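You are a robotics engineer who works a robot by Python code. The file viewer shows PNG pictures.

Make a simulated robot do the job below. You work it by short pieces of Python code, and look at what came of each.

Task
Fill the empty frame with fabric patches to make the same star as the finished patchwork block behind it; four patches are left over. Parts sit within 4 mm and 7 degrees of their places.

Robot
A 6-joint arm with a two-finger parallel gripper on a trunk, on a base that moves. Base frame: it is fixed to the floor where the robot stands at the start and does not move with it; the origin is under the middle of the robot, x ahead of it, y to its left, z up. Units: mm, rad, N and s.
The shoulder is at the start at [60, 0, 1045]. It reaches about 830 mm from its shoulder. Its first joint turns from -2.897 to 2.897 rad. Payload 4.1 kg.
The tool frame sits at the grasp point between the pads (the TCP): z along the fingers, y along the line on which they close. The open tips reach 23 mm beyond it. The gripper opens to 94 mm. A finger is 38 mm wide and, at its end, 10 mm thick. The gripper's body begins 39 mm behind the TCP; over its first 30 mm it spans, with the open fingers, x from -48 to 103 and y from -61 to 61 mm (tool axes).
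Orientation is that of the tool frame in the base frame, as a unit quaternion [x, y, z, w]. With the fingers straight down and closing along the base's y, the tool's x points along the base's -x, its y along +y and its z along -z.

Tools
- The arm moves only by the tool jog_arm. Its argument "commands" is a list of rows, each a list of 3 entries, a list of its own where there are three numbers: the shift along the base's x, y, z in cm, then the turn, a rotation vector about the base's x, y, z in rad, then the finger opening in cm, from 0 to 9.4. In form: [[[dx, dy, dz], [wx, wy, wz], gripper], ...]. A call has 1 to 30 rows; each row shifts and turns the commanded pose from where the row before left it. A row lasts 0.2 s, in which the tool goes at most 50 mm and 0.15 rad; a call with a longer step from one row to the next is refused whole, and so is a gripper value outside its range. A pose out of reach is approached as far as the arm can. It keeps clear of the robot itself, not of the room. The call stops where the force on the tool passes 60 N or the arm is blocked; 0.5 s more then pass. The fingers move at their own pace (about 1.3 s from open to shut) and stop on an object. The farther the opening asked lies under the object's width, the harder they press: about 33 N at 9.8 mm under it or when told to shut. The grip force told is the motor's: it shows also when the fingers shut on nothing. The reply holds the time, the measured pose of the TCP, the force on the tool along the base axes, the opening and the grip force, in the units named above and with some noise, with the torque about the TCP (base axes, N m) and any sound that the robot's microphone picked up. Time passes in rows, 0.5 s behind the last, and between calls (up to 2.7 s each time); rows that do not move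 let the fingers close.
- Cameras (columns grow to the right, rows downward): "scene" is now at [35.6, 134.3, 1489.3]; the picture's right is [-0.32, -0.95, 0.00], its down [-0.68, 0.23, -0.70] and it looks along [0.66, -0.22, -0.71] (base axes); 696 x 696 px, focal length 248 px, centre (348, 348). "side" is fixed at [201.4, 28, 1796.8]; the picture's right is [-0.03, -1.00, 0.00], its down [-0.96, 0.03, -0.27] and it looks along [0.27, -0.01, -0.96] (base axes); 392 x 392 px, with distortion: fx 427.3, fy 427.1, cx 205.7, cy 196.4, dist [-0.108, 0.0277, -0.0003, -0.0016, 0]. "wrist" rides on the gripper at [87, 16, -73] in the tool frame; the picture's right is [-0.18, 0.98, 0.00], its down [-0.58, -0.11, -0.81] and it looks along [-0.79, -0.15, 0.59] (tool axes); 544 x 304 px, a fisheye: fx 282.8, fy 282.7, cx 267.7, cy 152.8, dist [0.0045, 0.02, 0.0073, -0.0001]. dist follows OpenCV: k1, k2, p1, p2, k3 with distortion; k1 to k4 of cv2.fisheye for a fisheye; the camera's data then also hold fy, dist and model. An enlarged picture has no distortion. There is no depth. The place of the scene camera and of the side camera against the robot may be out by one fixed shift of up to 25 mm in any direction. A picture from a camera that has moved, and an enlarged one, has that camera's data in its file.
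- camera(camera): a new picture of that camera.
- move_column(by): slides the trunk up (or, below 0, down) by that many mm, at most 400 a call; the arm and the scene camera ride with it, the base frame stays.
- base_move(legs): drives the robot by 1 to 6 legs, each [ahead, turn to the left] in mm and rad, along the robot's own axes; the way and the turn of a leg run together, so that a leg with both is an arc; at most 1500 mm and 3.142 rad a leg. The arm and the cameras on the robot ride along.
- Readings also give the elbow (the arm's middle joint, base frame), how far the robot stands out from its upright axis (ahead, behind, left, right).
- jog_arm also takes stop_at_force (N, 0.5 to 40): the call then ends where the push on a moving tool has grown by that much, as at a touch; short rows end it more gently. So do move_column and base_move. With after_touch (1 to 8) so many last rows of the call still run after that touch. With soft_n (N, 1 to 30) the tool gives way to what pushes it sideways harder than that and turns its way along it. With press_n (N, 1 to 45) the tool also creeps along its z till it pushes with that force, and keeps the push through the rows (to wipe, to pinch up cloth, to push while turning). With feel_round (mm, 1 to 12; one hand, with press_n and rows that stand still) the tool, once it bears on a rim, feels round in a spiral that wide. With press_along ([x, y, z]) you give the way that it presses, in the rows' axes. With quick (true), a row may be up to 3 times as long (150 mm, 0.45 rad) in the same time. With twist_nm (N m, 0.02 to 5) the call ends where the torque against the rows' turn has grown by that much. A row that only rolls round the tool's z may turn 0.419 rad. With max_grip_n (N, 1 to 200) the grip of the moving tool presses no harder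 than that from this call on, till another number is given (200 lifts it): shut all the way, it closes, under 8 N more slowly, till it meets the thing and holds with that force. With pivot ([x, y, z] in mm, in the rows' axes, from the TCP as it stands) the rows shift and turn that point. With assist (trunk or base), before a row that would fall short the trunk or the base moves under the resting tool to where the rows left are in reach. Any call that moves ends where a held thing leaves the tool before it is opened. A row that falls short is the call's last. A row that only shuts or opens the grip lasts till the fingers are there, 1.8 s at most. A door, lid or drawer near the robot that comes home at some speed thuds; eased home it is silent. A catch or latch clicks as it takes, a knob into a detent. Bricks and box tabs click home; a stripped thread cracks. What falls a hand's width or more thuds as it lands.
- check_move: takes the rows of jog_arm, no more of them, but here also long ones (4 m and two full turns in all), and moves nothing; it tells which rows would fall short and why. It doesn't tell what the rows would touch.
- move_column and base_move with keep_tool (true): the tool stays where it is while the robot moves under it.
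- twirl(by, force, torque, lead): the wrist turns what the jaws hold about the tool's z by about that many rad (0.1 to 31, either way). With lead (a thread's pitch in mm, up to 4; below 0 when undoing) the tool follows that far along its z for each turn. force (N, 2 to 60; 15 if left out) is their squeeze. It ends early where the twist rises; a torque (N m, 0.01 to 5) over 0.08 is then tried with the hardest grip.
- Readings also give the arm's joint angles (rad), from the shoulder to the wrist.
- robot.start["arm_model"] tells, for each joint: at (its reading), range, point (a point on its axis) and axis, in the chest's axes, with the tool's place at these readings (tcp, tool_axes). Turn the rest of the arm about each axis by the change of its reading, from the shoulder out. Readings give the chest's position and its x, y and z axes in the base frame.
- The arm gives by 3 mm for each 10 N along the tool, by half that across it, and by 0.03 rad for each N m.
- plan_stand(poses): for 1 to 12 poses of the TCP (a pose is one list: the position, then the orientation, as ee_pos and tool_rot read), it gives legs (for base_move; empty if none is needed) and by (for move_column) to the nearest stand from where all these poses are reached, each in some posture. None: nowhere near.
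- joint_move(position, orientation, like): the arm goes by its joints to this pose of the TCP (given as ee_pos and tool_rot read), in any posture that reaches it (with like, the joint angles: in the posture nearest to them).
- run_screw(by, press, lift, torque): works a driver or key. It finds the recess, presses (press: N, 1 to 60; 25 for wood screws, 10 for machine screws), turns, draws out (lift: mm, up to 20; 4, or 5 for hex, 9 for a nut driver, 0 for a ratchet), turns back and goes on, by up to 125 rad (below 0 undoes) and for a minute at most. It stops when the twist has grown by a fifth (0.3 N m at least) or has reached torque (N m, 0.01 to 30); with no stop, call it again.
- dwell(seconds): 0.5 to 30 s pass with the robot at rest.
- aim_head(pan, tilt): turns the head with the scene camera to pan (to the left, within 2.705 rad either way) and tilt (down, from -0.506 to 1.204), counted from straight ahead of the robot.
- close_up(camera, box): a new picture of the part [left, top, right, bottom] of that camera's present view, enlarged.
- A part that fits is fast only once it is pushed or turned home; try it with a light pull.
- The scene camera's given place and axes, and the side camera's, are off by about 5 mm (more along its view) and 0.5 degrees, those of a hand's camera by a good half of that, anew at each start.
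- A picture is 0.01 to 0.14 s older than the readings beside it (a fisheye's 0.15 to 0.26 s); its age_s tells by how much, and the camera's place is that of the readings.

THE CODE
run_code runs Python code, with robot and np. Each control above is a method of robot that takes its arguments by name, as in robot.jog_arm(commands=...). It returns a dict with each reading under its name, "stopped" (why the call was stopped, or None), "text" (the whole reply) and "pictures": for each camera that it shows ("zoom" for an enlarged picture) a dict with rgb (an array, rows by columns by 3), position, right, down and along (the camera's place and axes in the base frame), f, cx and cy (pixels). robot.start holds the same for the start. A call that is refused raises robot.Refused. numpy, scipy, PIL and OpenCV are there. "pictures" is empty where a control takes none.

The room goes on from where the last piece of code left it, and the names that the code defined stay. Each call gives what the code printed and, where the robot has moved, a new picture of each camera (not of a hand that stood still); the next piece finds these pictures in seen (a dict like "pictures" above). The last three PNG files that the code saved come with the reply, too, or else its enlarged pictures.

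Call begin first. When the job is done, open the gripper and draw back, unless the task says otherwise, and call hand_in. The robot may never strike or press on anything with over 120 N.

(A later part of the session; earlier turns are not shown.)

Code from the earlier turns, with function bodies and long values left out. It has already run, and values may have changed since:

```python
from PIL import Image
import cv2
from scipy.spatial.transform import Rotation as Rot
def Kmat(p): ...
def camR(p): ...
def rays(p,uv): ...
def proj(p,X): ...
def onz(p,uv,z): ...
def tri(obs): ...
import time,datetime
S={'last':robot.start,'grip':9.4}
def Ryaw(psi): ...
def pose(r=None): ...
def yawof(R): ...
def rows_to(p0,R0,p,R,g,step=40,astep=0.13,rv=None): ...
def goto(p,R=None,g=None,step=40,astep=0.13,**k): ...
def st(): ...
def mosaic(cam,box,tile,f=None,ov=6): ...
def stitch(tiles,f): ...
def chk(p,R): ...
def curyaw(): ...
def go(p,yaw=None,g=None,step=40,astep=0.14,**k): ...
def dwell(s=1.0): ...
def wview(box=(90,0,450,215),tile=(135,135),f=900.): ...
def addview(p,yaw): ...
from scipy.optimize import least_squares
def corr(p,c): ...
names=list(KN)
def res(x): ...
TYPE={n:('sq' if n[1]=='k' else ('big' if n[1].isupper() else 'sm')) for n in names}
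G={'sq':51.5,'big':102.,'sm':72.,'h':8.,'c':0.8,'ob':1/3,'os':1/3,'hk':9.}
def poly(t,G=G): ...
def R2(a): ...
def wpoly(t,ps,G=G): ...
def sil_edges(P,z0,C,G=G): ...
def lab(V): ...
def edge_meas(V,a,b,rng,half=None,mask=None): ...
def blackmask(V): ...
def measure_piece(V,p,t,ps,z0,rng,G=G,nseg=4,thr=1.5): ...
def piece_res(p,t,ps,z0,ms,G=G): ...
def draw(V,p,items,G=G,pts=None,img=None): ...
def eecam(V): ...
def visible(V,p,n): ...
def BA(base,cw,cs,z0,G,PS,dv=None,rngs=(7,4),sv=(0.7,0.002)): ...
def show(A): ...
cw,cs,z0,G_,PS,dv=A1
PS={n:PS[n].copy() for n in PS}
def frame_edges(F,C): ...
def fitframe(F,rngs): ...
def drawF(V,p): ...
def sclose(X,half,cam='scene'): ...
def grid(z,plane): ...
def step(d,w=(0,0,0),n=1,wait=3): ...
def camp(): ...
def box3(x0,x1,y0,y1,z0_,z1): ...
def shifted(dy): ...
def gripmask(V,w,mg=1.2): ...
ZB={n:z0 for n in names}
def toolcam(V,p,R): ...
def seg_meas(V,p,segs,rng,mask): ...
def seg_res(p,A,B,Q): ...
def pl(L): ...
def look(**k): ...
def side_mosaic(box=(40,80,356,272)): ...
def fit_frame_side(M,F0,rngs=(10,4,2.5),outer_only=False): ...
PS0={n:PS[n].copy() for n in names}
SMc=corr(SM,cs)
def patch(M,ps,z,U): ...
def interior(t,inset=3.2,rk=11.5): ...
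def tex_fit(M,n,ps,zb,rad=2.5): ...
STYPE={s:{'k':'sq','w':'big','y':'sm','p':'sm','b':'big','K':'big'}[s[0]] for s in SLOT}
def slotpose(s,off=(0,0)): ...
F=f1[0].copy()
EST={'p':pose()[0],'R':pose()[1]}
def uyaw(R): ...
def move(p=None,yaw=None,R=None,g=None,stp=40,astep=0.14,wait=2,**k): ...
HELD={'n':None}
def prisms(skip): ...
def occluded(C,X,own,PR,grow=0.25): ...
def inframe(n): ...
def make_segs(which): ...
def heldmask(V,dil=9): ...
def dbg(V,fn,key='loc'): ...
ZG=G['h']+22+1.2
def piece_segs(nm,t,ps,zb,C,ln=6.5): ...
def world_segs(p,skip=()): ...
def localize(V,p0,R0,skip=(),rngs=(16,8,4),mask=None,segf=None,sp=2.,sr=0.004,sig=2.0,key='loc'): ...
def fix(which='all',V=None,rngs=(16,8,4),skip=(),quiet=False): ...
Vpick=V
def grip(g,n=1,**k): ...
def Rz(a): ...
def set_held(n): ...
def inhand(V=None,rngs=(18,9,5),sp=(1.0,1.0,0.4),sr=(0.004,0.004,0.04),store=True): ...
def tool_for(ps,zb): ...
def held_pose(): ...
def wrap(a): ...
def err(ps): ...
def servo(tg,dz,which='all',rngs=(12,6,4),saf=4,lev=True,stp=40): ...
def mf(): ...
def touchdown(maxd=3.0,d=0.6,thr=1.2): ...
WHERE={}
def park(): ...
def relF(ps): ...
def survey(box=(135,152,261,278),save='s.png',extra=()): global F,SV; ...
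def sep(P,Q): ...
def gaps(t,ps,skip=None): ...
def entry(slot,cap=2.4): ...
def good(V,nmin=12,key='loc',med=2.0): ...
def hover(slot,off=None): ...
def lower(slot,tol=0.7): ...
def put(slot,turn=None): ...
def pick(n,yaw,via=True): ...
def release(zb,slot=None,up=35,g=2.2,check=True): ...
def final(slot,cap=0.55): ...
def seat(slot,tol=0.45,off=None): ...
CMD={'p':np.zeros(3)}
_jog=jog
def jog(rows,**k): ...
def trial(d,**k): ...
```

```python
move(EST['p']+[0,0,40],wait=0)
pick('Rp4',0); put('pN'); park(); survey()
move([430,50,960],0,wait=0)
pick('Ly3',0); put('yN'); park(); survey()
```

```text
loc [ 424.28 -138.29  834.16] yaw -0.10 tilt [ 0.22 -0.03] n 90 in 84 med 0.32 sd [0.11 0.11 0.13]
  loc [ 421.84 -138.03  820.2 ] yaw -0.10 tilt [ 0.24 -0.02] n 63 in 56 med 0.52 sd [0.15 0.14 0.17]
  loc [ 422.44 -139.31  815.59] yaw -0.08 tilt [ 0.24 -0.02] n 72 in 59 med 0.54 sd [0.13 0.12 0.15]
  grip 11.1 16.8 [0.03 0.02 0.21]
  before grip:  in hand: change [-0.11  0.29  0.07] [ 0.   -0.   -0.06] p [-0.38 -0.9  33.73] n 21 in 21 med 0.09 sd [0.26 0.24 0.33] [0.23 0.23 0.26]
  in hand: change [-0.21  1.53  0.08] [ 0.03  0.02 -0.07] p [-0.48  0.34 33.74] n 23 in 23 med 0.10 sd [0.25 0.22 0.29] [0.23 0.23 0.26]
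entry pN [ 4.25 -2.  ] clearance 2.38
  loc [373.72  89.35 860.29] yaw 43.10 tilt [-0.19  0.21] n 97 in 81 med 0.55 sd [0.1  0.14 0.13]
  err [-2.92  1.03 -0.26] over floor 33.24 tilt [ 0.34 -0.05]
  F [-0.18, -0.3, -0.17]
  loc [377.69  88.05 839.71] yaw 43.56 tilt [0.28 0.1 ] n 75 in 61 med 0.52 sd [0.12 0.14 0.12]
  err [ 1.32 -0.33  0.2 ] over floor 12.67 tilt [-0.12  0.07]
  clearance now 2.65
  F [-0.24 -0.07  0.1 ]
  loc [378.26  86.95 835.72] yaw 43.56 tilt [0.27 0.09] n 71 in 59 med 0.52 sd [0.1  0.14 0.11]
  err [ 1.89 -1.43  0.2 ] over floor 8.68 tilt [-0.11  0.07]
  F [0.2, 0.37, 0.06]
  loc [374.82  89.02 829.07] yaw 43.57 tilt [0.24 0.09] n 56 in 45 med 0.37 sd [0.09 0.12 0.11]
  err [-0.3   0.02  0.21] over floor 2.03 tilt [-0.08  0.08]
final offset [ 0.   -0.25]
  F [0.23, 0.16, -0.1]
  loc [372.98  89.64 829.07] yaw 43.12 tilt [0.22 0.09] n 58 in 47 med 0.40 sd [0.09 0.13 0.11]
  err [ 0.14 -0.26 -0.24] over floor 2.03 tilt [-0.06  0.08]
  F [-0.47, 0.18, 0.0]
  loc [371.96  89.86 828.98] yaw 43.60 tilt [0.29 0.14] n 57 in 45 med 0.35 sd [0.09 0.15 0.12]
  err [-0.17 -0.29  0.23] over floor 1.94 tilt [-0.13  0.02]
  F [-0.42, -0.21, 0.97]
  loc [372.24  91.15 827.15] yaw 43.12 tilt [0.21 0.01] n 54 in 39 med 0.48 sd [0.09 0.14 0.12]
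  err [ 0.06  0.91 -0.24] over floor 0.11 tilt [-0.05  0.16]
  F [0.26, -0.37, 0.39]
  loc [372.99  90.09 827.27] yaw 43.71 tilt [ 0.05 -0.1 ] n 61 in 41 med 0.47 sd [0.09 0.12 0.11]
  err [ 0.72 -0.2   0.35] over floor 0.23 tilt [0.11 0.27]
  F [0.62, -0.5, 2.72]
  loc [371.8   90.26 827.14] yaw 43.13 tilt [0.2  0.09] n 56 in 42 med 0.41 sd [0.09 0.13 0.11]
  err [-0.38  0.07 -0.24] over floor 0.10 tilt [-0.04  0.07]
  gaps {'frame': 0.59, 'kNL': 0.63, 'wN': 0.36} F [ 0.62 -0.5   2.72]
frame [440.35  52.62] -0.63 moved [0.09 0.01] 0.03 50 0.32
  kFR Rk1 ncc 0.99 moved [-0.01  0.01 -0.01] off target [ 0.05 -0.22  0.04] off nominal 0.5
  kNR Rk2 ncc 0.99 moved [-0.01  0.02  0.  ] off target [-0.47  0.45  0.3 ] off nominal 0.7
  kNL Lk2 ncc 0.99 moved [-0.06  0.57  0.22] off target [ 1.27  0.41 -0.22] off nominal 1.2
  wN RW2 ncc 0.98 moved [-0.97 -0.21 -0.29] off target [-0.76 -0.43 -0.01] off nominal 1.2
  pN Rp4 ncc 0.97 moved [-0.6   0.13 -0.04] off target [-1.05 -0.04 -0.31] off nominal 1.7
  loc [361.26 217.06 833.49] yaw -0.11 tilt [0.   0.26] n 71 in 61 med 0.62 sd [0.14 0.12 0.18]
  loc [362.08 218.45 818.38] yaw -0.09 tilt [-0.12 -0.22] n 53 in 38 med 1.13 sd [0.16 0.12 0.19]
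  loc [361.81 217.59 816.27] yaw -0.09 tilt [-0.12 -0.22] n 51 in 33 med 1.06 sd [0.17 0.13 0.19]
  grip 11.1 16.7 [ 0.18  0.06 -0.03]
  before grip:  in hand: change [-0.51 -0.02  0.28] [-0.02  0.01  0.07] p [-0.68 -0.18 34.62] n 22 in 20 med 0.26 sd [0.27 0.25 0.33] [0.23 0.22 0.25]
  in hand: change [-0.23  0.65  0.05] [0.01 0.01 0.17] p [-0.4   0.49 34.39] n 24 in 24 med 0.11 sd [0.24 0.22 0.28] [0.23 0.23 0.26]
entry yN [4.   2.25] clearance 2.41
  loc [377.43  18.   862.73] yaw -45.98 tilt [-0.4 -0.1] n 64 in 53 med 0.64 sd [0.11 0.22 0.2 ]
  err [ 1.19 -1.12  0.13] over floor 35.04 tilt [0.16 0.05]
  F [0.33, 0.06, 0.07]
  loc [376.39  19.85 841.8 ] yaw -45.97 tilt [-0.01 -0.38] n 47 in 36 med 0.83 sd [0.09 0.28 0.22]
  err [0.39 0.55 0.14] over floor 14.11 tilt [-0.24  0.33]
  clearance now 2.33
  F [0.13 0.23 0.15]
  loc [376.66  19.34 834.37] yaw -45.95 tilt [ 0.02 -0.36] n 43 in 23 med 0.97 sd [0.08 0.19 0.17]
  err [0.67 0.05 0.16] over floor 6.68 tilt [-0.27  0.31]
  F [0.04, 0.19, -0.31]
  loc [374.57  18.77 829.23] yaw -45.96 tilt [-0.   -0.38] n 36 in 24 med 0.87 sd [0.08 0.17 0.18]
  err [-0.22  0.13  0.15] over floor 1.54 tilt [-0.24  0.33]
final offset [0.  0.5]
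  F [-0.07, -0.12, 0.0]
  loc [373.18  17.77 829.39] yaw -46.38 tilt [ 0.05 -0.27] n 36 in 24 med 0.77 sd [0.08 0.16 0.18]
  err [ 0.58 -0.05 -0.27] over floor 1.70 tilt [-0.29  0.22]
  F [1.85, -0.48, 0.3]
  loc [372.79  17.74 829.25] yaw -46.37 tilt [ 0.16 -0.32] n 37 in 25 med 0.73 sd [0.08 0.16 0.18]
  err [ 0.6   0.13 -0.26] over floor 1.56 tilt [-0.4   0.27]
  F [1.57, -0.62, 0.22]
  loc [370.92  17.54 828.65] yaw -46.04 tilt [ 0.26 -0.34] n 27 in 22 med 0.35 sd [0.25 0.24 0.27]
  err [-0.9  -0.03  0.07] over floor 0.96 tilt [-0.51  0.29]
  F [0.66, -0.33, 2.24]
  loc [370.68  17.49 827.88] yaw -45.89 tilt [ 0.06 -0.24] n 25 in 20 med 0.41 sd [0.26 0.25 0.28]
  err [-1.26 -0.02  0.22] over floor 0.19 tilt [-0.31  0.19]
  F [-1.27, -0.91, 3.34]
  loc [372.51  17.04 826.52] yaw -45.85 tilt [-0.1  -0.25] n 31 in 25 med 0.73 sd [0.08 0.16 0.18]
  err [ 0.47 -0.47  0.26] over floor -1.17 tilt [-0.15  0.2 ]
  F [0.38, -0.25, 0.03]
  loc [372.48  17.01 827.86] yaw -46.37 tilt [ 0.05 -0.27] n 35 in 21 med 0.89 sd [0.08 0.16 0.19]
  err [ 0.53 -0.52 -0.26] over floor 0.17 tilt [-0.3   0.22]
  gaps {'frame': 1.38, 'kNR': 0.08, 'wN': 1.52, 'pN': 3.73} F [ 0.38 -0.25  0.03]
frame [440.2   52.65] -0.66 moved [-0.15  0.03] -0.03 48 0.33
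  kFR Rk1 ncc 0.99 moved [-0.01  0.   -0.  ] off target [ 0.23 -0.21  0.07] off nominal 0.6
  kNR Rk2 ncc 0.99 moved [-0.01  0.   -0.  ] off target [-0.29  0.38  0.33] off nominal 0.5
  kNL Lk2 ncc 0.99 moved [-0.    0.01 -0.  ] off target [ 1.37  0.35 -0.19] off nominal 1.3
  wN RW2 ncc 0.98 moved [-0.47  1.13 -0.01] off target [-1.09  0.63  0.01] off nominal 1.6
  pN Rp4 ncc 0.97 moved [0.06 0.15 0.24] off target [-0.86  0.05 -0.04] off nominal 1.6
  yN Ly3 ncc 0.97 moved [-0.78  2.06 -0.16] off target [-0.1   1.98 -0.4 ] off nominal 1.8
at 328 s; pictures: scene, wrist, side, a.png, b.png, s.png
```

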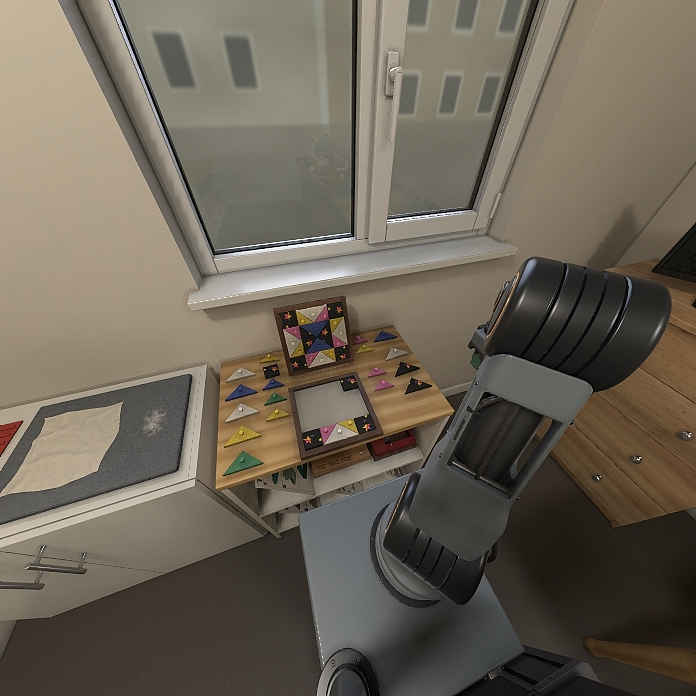

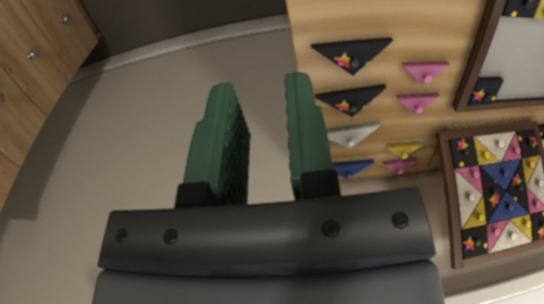

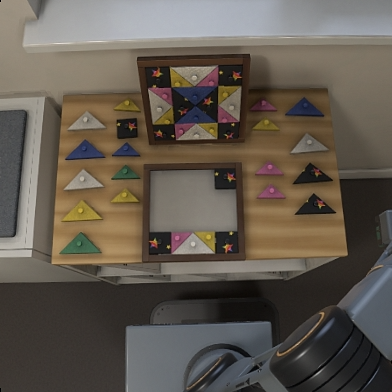

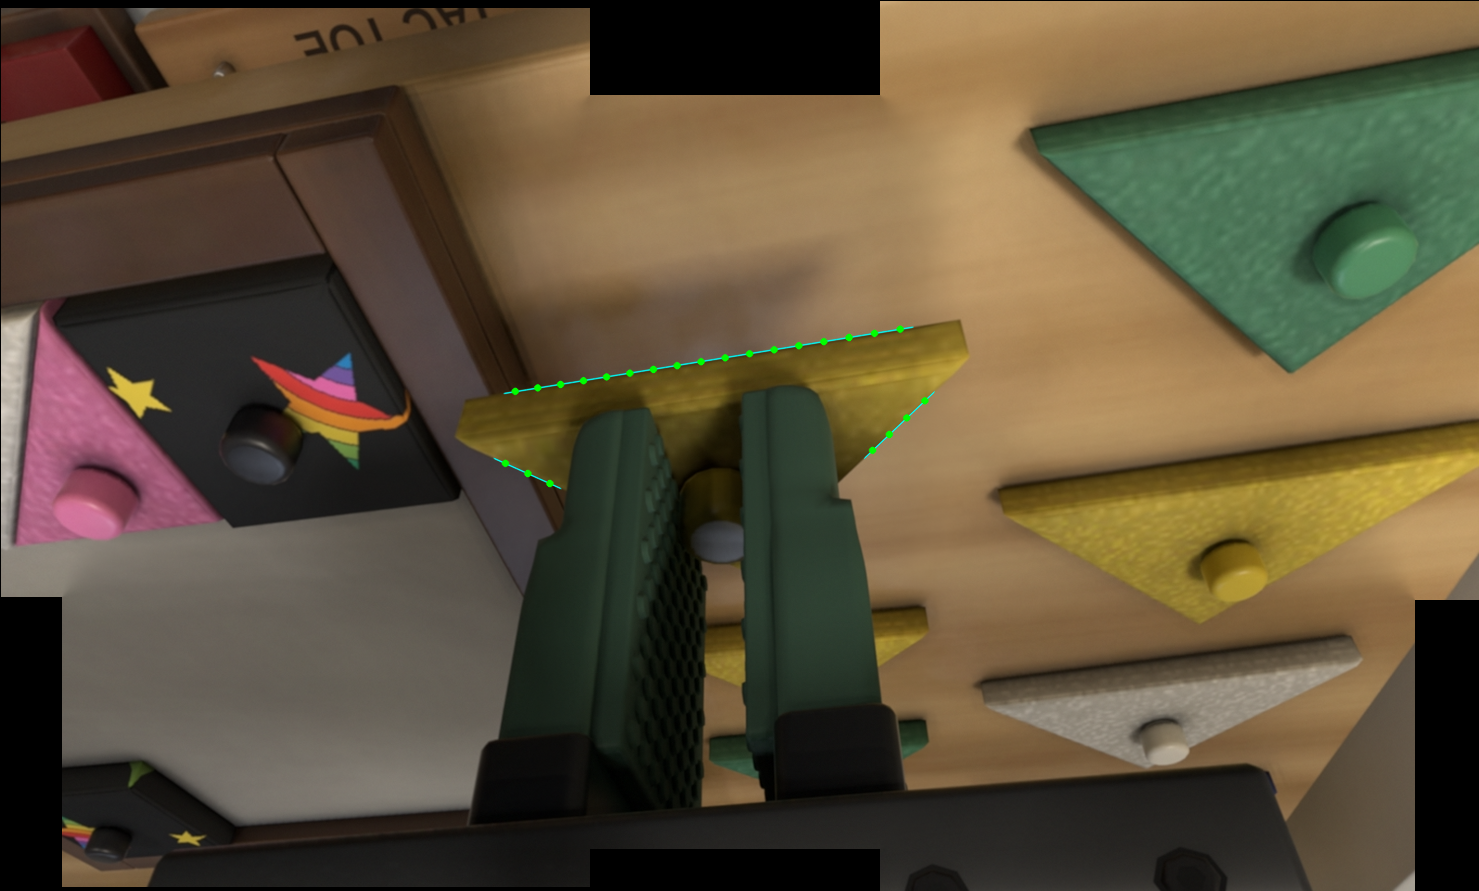

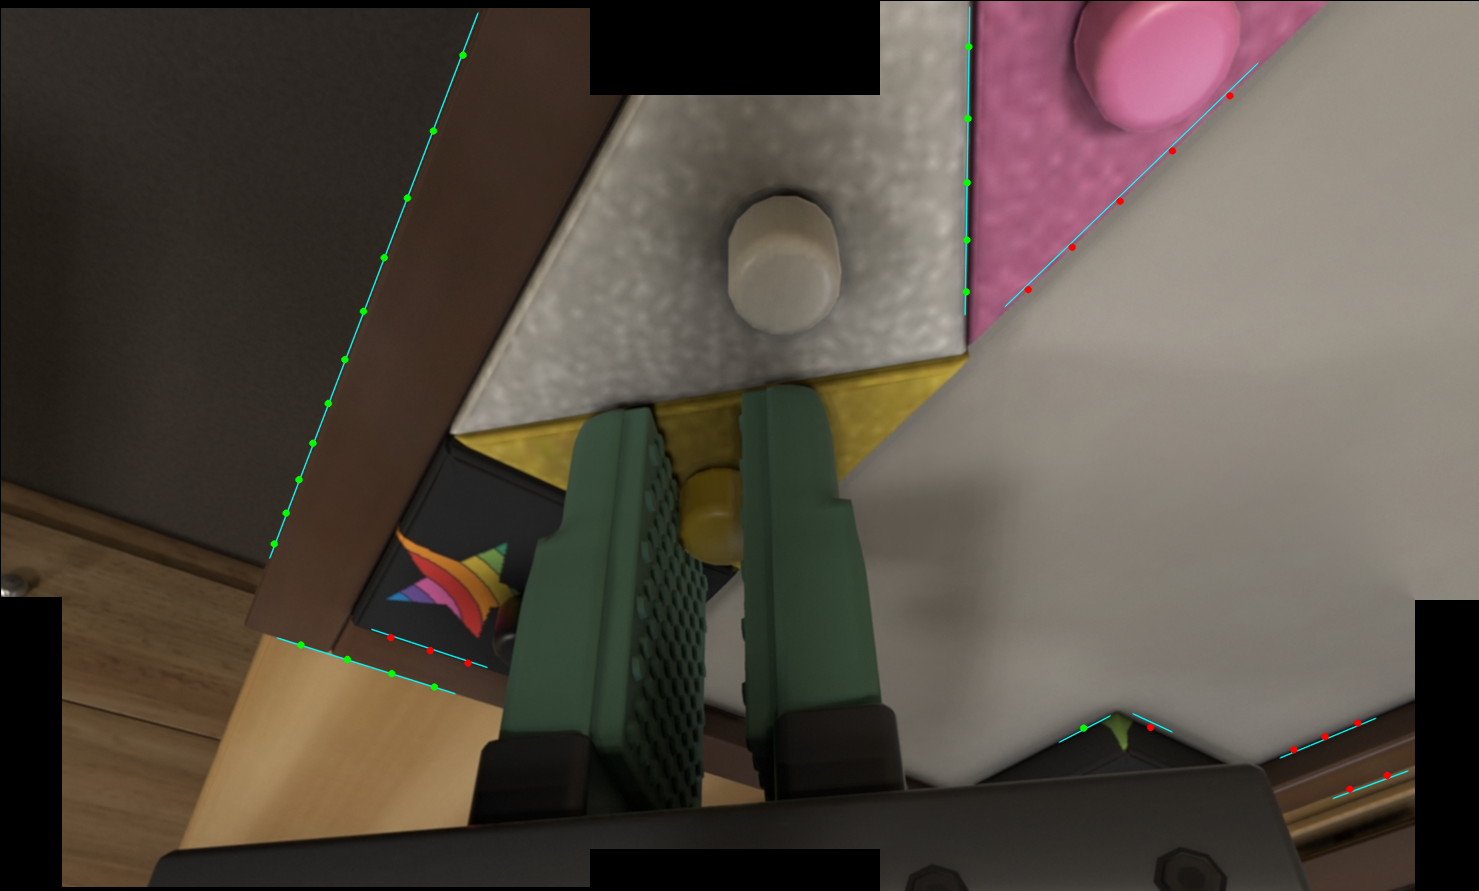

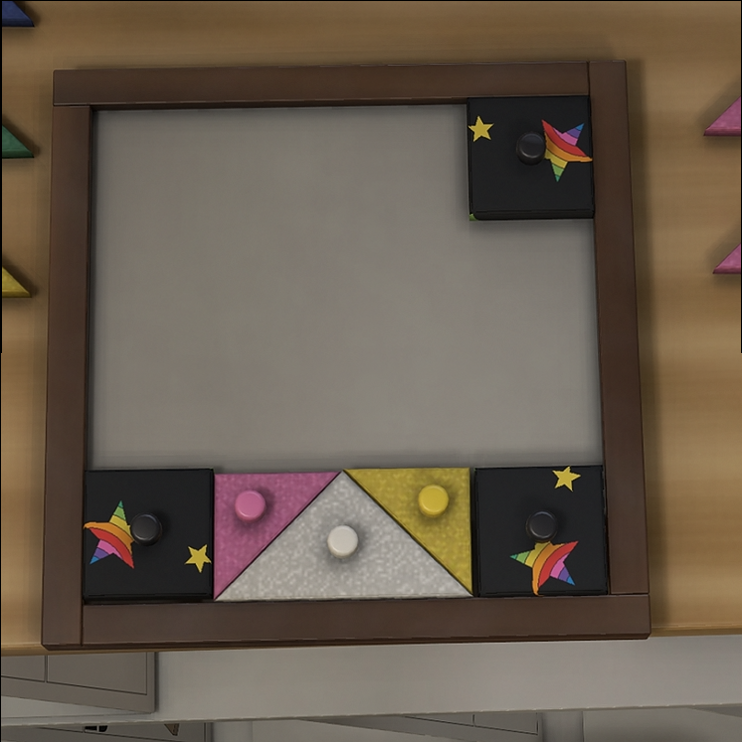

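```python
PX=1/3.; GX=np.arange(-54,54.01,PX); UG=np.stack(np.meshgrid(GX,GX),-1)
def inside(t,U,inset):
    P=poly(t); ok=np.ones(U.shape[:-1],bool)
    for i in range(len(P)):
        e=P[(i+1)%len(P)]-P[i]; nn=np.array([e[1],-e[0]])/np.linalg.norm(e); ok&=(U-P[i])@nn<-inset
    return ok
INS={t:inside(t,UG,2.0) for t in ('sq','big','sm')}
def ortho(V,p,n,ps,zb,mask,pre,skip):
    t=TYPE[n]; X=np.c_[UG.reshape(-1,2)@R2(ps[2]).T+ps[:2],np.full(UG.shape[0]**2,zb+G['h'])]
    ok=INS[t].ravel().copy(); ok&=(X-p['position'])@p['along']>30
    uv=np.zeros((len(X),2),np.float32); uv[ok]=proj(p,X[ok]); H,W=mask.shape
    ok&=(uv[:,0]>2)&(uv[:,1]>2)&(uv[:,0]<W-3)&(uv[:,1]<H-3); idx=np.where(ok)[0]
    ok[idx[mask[uv[idx,1].astype(int),uv[idx,0].astype(int)]]]=False; idx=np.where(ok)[0]
    if len(idx)<400: return None,None
    C=p['position']; K=[ps[:2]]+[PS[m][:2] for m in names if m!=n and m not in skip and abs(ZB[m]-zb)<1 and np.linalg.norm(PS[m][:2]-ps[:2])<65 and pre>0]
    for f in (0,0.5,1.0):
        Y=X[idx,:2]+(C[:2]-X[idx,:2])*(f*G['hk']/(C[2]-zb-G['h']))
        for k_ in K: ok[idx[np.linalg.norm(Y-k_,axis=1)<8.5]]=False
    key='gl%g'%pre
    if key not in V:
        g=np.log(V['rgb'].astype(np.float32).mean(2)+15); V[key]=cv2.GaussianBlur(g,(0,0),pre) if pre>0 else g
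    N=len(GX); I=cv2.remap(V[key],uv[:,0].reshape(N,N),uv[:,1].reshape(N,N),cv2.INTER_LINEAR); m=ok.reshape(N,N).astype(np.float32)
    def nb(s): return cv2.GaussianBlur(I*m,(0,0),s)/np.maximum(cv2.GaussianBlur(m,(0,0),s),1e-3)
    return (nb(0.9)-nb(3.0))*m,m
TPL={n:ortho(SMc,SMc,n,PS0[n],z0,SMc['mask'],0,()) for n in names}
def tex_points(V,p,mask,skip=(),rad=4.0,only=None,hw=18):
    out=[]; sr=int(rad/PX); N=len(GX)
    for n in (only or names):
        if n in skip or np.linalg.norm(PS[n][:2]-p['position'][:2])>215: continue
        I,m=ortho(V,p,n,PS[n],ZB[n],mask,1.2,skip)
        if I is None: continue
        T,mt=TPL[n]; both=cv2.boxFilter(m*mt,-1,(2*hw+1,2*hw+1)); pad=sr+hw; Ip=np.pad(I,pad); Tp=np.pad(T*m,pad)
        for iy in range(6,N,24):
            for ix in range(6,N,24):
                if both[iy,ix]<0.55: continue
                t=Tp[iy+sr:iy+sr+2*hw+1,ix+sr:ix+sr+2*hw+1]
                if t.std()<(0.03 if n[1] in 'kK' else 0.004): continue
                c=cv2.matchTemplate(Ip[iy:iy+2*pad+1,ix:ix+2*pad+1],t,cv2.TM_CCOEFF_NORMED); j,i=np.unravel_index(c.argmax(),c.shape)
                if c[j,i]<0.55 or min(i,j)==0 or max(i,j)==2*sr: continue
                c2=c.copy(); c2[max(0,j-4):j+5,max(0,i-4):i+5]=0
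                if c2.max()>0.85*c[j,i]: continue
                sub=lambda a,b,c_:0.5*(a-c_)/(a-2*b+c_)
                d=np.array([i-sr+sub(*c[j,i-1:i+2]),j-sr+sub(*c[j-1:j+2,i])])*PX
                W_=lambda u:np.r_[R2(PS[n][2])@u+PS[n][:2],ZB[n]+G['h']]
                out.append((n,W_(UG[iy,ix]),proj(p,W_(UG[iy,ix]+d))[0],c[j,i]))
    return out
def fix(which='all',V=None,rngs=None,skip=(),quiet=False):
    V=wview() if V is None else V; S['V']=V
    skip=tuple(skip)+((HELD['n'],) if HELD['n'] else ())
    mask=gripmask(V,V['w'])|blackmask(V)|heldmask(V)
    pr,R0=V['ee']; p0=(EST['p']+pr)/2; x=np.zeros(6); cam=lambda x: toolcam(V,p0+x[:3],Rot.from_rotvec(x[3:])*R0)
    segf=make_segs(which); rob=lambda r,c: np.sign(r)*c*np.sqrt(np.log1p((r/c)**2))
    for it,(rng,rad) in enumerate(((18,4.5),(8,2.5),(4,None))):
        p=cam(x)
        if rad: TP=tex_points(V,p,mask,skip,rad)
        segs=segf(p,skip)
        if len(TP)>=6: segs=[s for s in segs if s[0][0]=='F' or not inframe(s[0]) or s[0][1] in 'kK']
        M=seg_meas(V,p,segs,rng,mask) if not(it==0 and len(TP)>=8) else []
        if M: A,B,Q=[np.array([m[k] for m in M]) for k in (1,2,3)]
        if TP: X=np.array([t[1] for t in TP]);U=np.array([t[2] for t in TP])
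        def parts(x):
            c=cam(x); return (seg_res(c,A,B,Q) if M else np.zeros(0)),((proj(c,X)-U).ravel() if TP else np.zeros(0))
        def res(x):
            a,b=parts(x); return np.r_[rob(a,max(1.5,rng/3))/2.5,rob(b,max(2,rng/3))/1.5,x[:3]/1.0,x[3:]/0.001]
        s=least_squares(res,x,x_scale=[1,1,1,.005,.005,.005]); x=s.x
    a,b=parts(x); cov=np.linalg.inv(s.jac.T@s.jac)
    L=V['loc']=dict(p=p0+x[:3],R=Rot.from_rotvec(x[3:])*R0,M=M,r=np.r_[a,b],sd=np.sqrt(np.diag(cov)),cam=cam(x),x=x,TP=TP,tr=b.reshape(-1,2))
    if not quiet: print('  est',EST['p'],'read',pr); pl(L)
    EST['p'],EST['R']=L['p'],L['R']; return V
def pl(L):
    print('  loc',L['p'],'yaw %.2f'%np.degrees(yawof(L['R'])),'edges',len(L['M']),'tex',len(L.get('TP',[])),'med %.2f'%np.median(abs(L['r'])),'texmed %.2f'%(np.median(abs(L['tr'])) if len(L.get('TP',[])) else -1),'sd',L['sd'][:3])
_dbg=dbg
def dbg(V,fn,key='loc'):
    W=dict(V,rgb=V['rgb'].copy()); L=V[key]
    for t,r in zip(L.get('TP',[]),L.get('tr',[])):
        cv2.circle(W['rgb'],tuple(t[2].astype(int).tolist()),5,(255,255,0),1); cv2.line(W['rgb'],tuple(t[2].astype(int).tolist()),tuple((t[2]+8*r).astype(int).tolist()),(255,0,0),1)
    _dbg(W,fn,key)
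move([400,0,900],-45,wait=0); move([380,30,850],-45,wait=5)
t0=time.time(); V=fix(); print(time.time()-t0); dbg(V,'a.png')
move([410,53,850],-135,wait=5); V=fix(); dbg(V,'b.png')
```

```text
est [380.  30. 850.] read [380.8  32.7 852.3]
  loc [380.66  33.37 850.68] yaw -45.13 edges 49 tex 28 med 0.57 texmed 0.22 sd [0.07 0.1  0.17]
9.36636233329773
  est [410.  53. 850.] read [409.6  51.1 850.4]
  loc [410.75  50.61 849.78] yaw -134.74 edges 50 tex 18 med 0.79 texmed 0.69 sd [0.14 0.09 0.11]
at 336 s; pictures: scene, wrist, side, a.png, b.png
```

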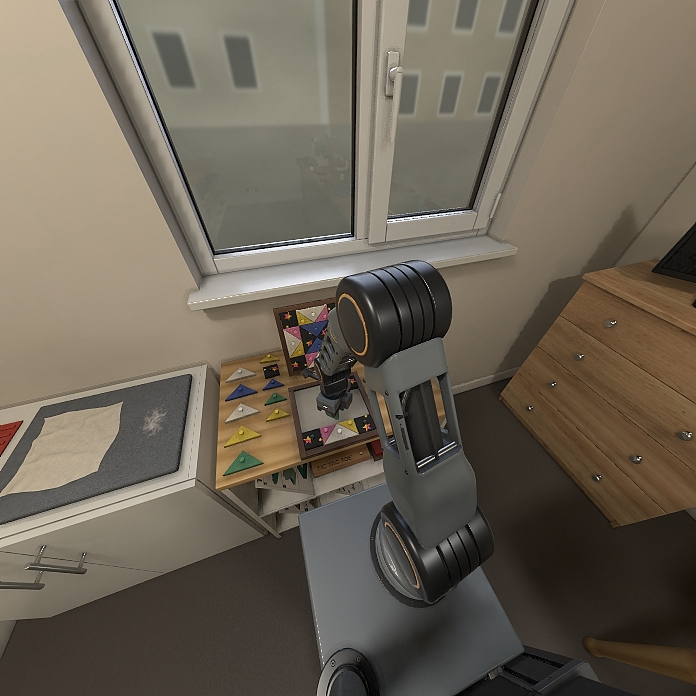

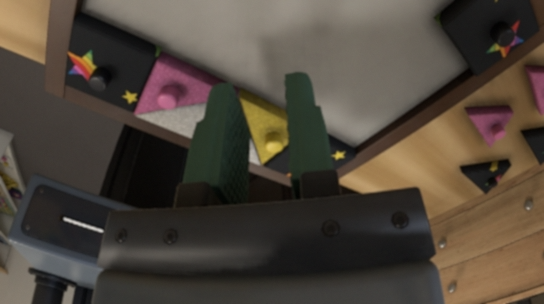

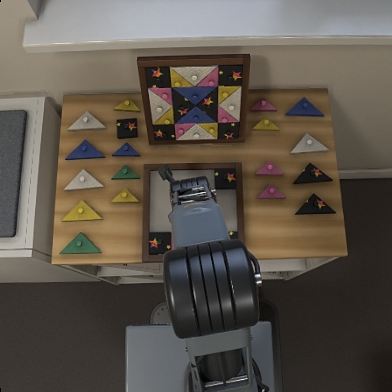

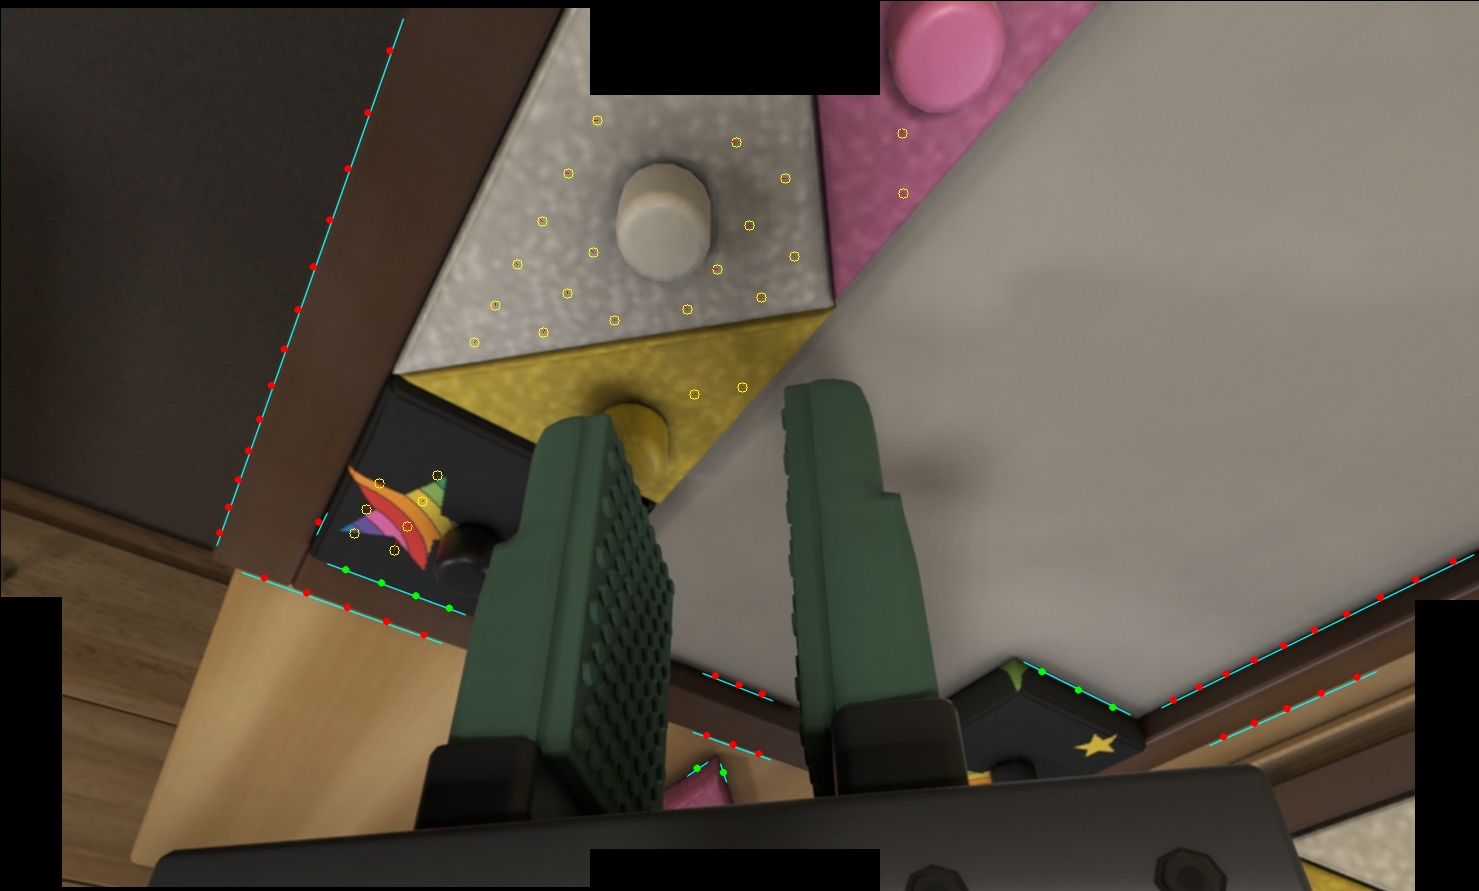

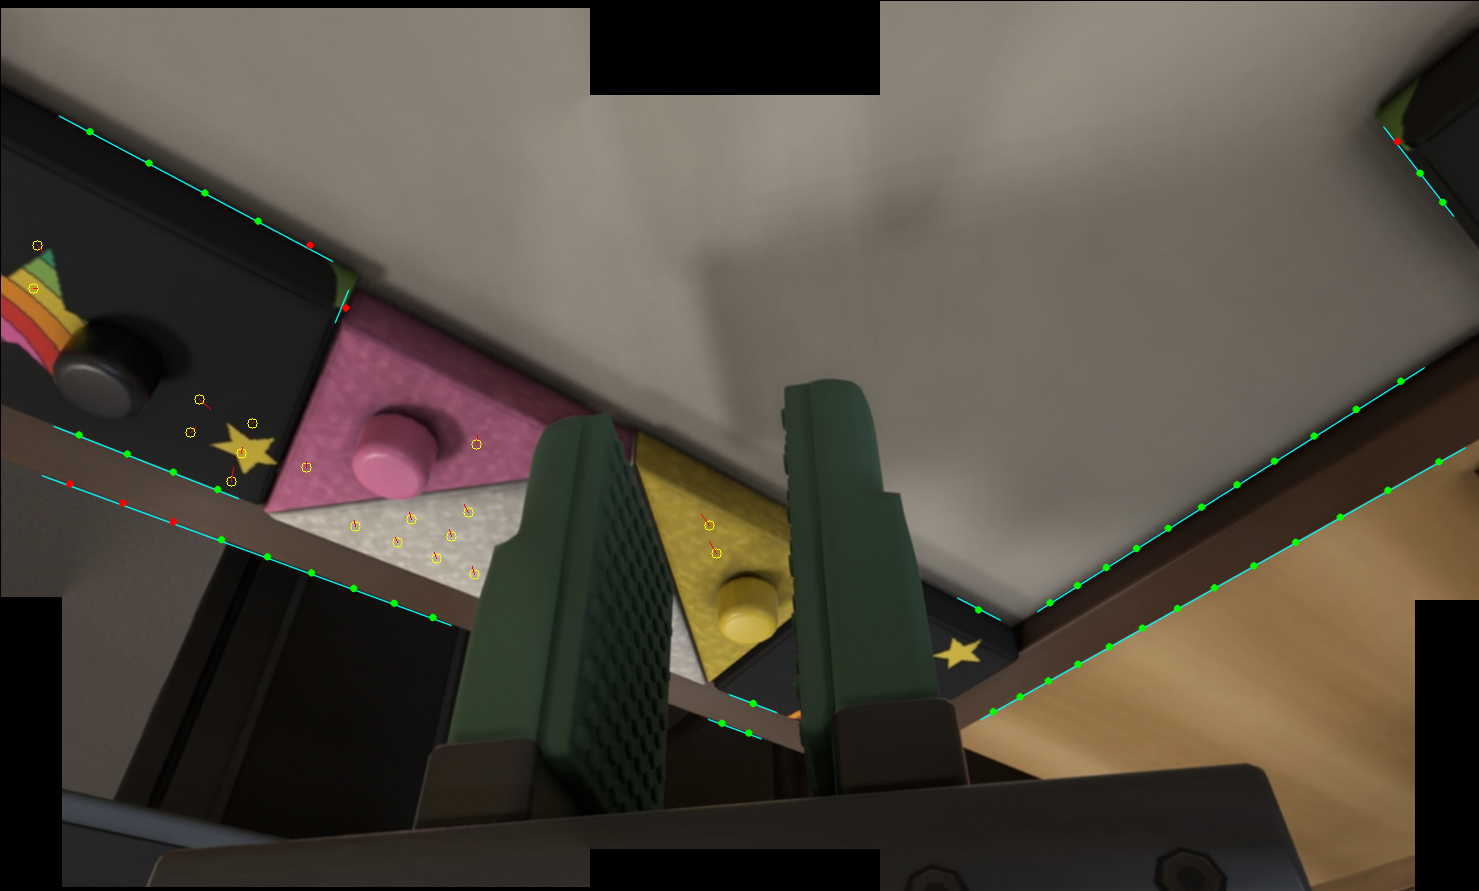

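```python
def entry(slot,cap=2.4):
    t=STYPE[slot]; g=np.arange(-5,5.01,0.25)
    def sc(o):
        v=np.array(list(gaps(t,slotpose(slot,o)).values())); return min(cap,v.min())+0.15*np.minimum(v,cap).sum()-0.15*cap*len(v)-0.08*np.hypot(*o)
    o=max([(a,b) for a in g for b in g],key=sc); c=min(gaps(t,slotpose(slot,o)).values()); print('entry',slot,np.array(o),'clearance %.2f'%c); return np.array(o),c
move(EST['p']+[0,0,50],wait=0); move([520,-200,900],0,wait=0)
pick('RW1',0); put('wR'); park(); survey()
```

```text
loc [ 604.99 -242.76  834.24] yaw -0.08 edges 41 tex 22 med 0.41 texmed 0.21 sd [0.13 0.07 0.16]
  loc [ 607.94 -243.74  818.18] yaw -0.09 edges 33 tex 13 med 0.60 texmed 0.27 sd [0.16 0.08 0.17]
  loc [ 608.19 -242.81  816.18] yaw -0.09 edges 30 tex 14 med 0.55 texmed 0.29 sd [0.15 0.08 0.17]
  grip 11.0 19.4 [ 0.2   0.03 -0.02]
  before grip:  in hand: change [ 0.24 -0.06 -0.15] [ 0.   0.1 -0.2] p [ 0.97  0.13 34.1 ] n 39 in 28 med 0.75 sd [0.18 0.2  0.21] [0.22 0.21 0.18]
  in hand: change [-0.88  0.17  0.02] [ 0.01 -0.    0.15] p [-0.15  0.37 34.27] n 41 in 41 med 0.11 sd [0.18 0.19 0.19] [0.22 0.22 0.18]
entry wR [0.   1.75] clearance 2.06
  loc [439.35 -26.39 861.11] yaw 85.41 edges 72 tex 47 med 0.57 texmed 0.26 sd [0.09 0.07 0.08]
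  err [ 0.48  2.23 -0.05] over floor 33.53 tilt [-0.06 -0.12]
  F [0.13, -0.15, -0.43]
  loc [438.05 -28.16 841.85] yaw 85.89 edges 60 tex 46 med 0.61 texmed 0.33 sd [0.08 0.07 0.07]
  err [-0.92  0.44  0.43] over floor 14.27 tilt [ 0.12 -0.09]
  F [-0.19, -0.27, -0.17]
  loc [438.69 -29.32 840.54] yaw 85.38 edges 60 tex 46 med 0.47 texmed 0.31 sd [0.08 0.07 0.07]
  err [-0.26 -0.75 -0.09] over floor 12.97 tilt [ 0.07 -0.04]
  F [0.01, 0.33, -0.12]
  loc [438.7  -29.32 840.58] yaw 85.38 edges 62 tex 45 med 0.48 texmed 0.32 sd [0.08 0.07 0.07]
  err [-0.24 -0.76 -0.09] over floor 13.01 tilt [ 0.08 -0.04]
  F [0.07, -0.12, -0.39]
  loc [439.04 -28.34 840.47] yaw 85.38 edges 60 tex 46 med 0.46 texmed 0.35 sd [0.08 0.06 0.07]
  err [ 0.09  0.23 -0.08] over floor 12.90 tilt [ 0.08 -0.04]
  clearance now 2.11
  F [ 0.22 -0.43 -0.23]
  loc [439.44 -28.36 834.88] yaw 85.37 edges 56 tex 43 med 0.46 texmed 0.32 sd [0.07 0.06 0.06]
  err [ 0.49  0.21 -0.09] over floor 7.31 tilt [ 0.08 -0.04]
  F [-0.09, 0.12, -0.5]
  loc [439.08 -29.21 829.41] yaw 85.36 edges 62 tex 38 med 0.58 texmed 0.32 sd [0.07 0.06 0.06]
  err [ 0.14 -0.12 -0.1 ] over floor 1.84 tilt [ 0.06 -0.04]
final offset [0. 0.]
  F [-0.12, -0.21, -0.22]
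  loc [438.77 -30.13 829.32] yaw 85.36 edges 62 tex 37 med 0.63 texmed 0.37 sd [0.07 0.06 0.06]
  err [-0.19 -0.08 -0.1 ] over floor 1.74 tilt [ 0.07 -0.04]
  F [-0.1, 0.26, 0.21]
  loc [439.24 -30.67 828.09] yaw 85.84 edges 69 tex 37 med 0.64 texmed 0.42 sd [0.07 0.06 0.06]
  err [ 0.4  -0.3   0.37] over floor 0.52 tilt [-0.07 -0.13]
  F [0.17, 0.2, 0.17]
  loc [438.73 -30.33 827.92] yaw 85.40 edges 68 tex 37 med 0.58 texmed 0.27 sd [0.07 0.06 0.06]
  err [-0.11  0.04 -0.07] over floor 0.34 tilt [-0.06 -0.13]
  gaps {'frame': 0.57, 'kFR': 2.31, 'kNR': 1.91} F [0.17 0.2  0.17]
frame [440.17  52.57] -0.61 moved [-0.03 -0.08] 0.05 24 0.51
  kFR Rk1 ncc 0.99 moved [ 0.02 -0.06  0.01] off target [ 0.21 -0.26  0.03] off nominal 0.6
  kNR Rk2 ncc 0.99 moved [ 0.02 -0.07  0.02] off target [-0.3   0.46  0.3 ] off nominal 0.6
  kNL Lk2 ncc 0.99 moved [-0.01 -0.09  0.02] off target [ 1.47  0.41 -0.23] off nominal 1.4
  wN RW2 ncc 0.98 moved [ 0.01 -0.08  0.01] off target [-1.05  0.7  -0.03] off nominal 1.6
  pN Rp4 ncc 0.97 moved [-0.   -0.07  0.04] off target [-0.79  0.11 -0.05] off nominal 1.5
  yN Ly3 ncc 0.97 moved [ 0.01 -0.08  0.02] off target [-0.09  2.03 -0.43] off nominal 1.9
  wR RW1 ncc 0.91 moved [-0.27 -0.3  -0.01] off target [-0.42 -0.19 -0.12] off nominal 0.7
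at 370 s; pictures: scene, wrist, side, a.png, b.png, s.png
```

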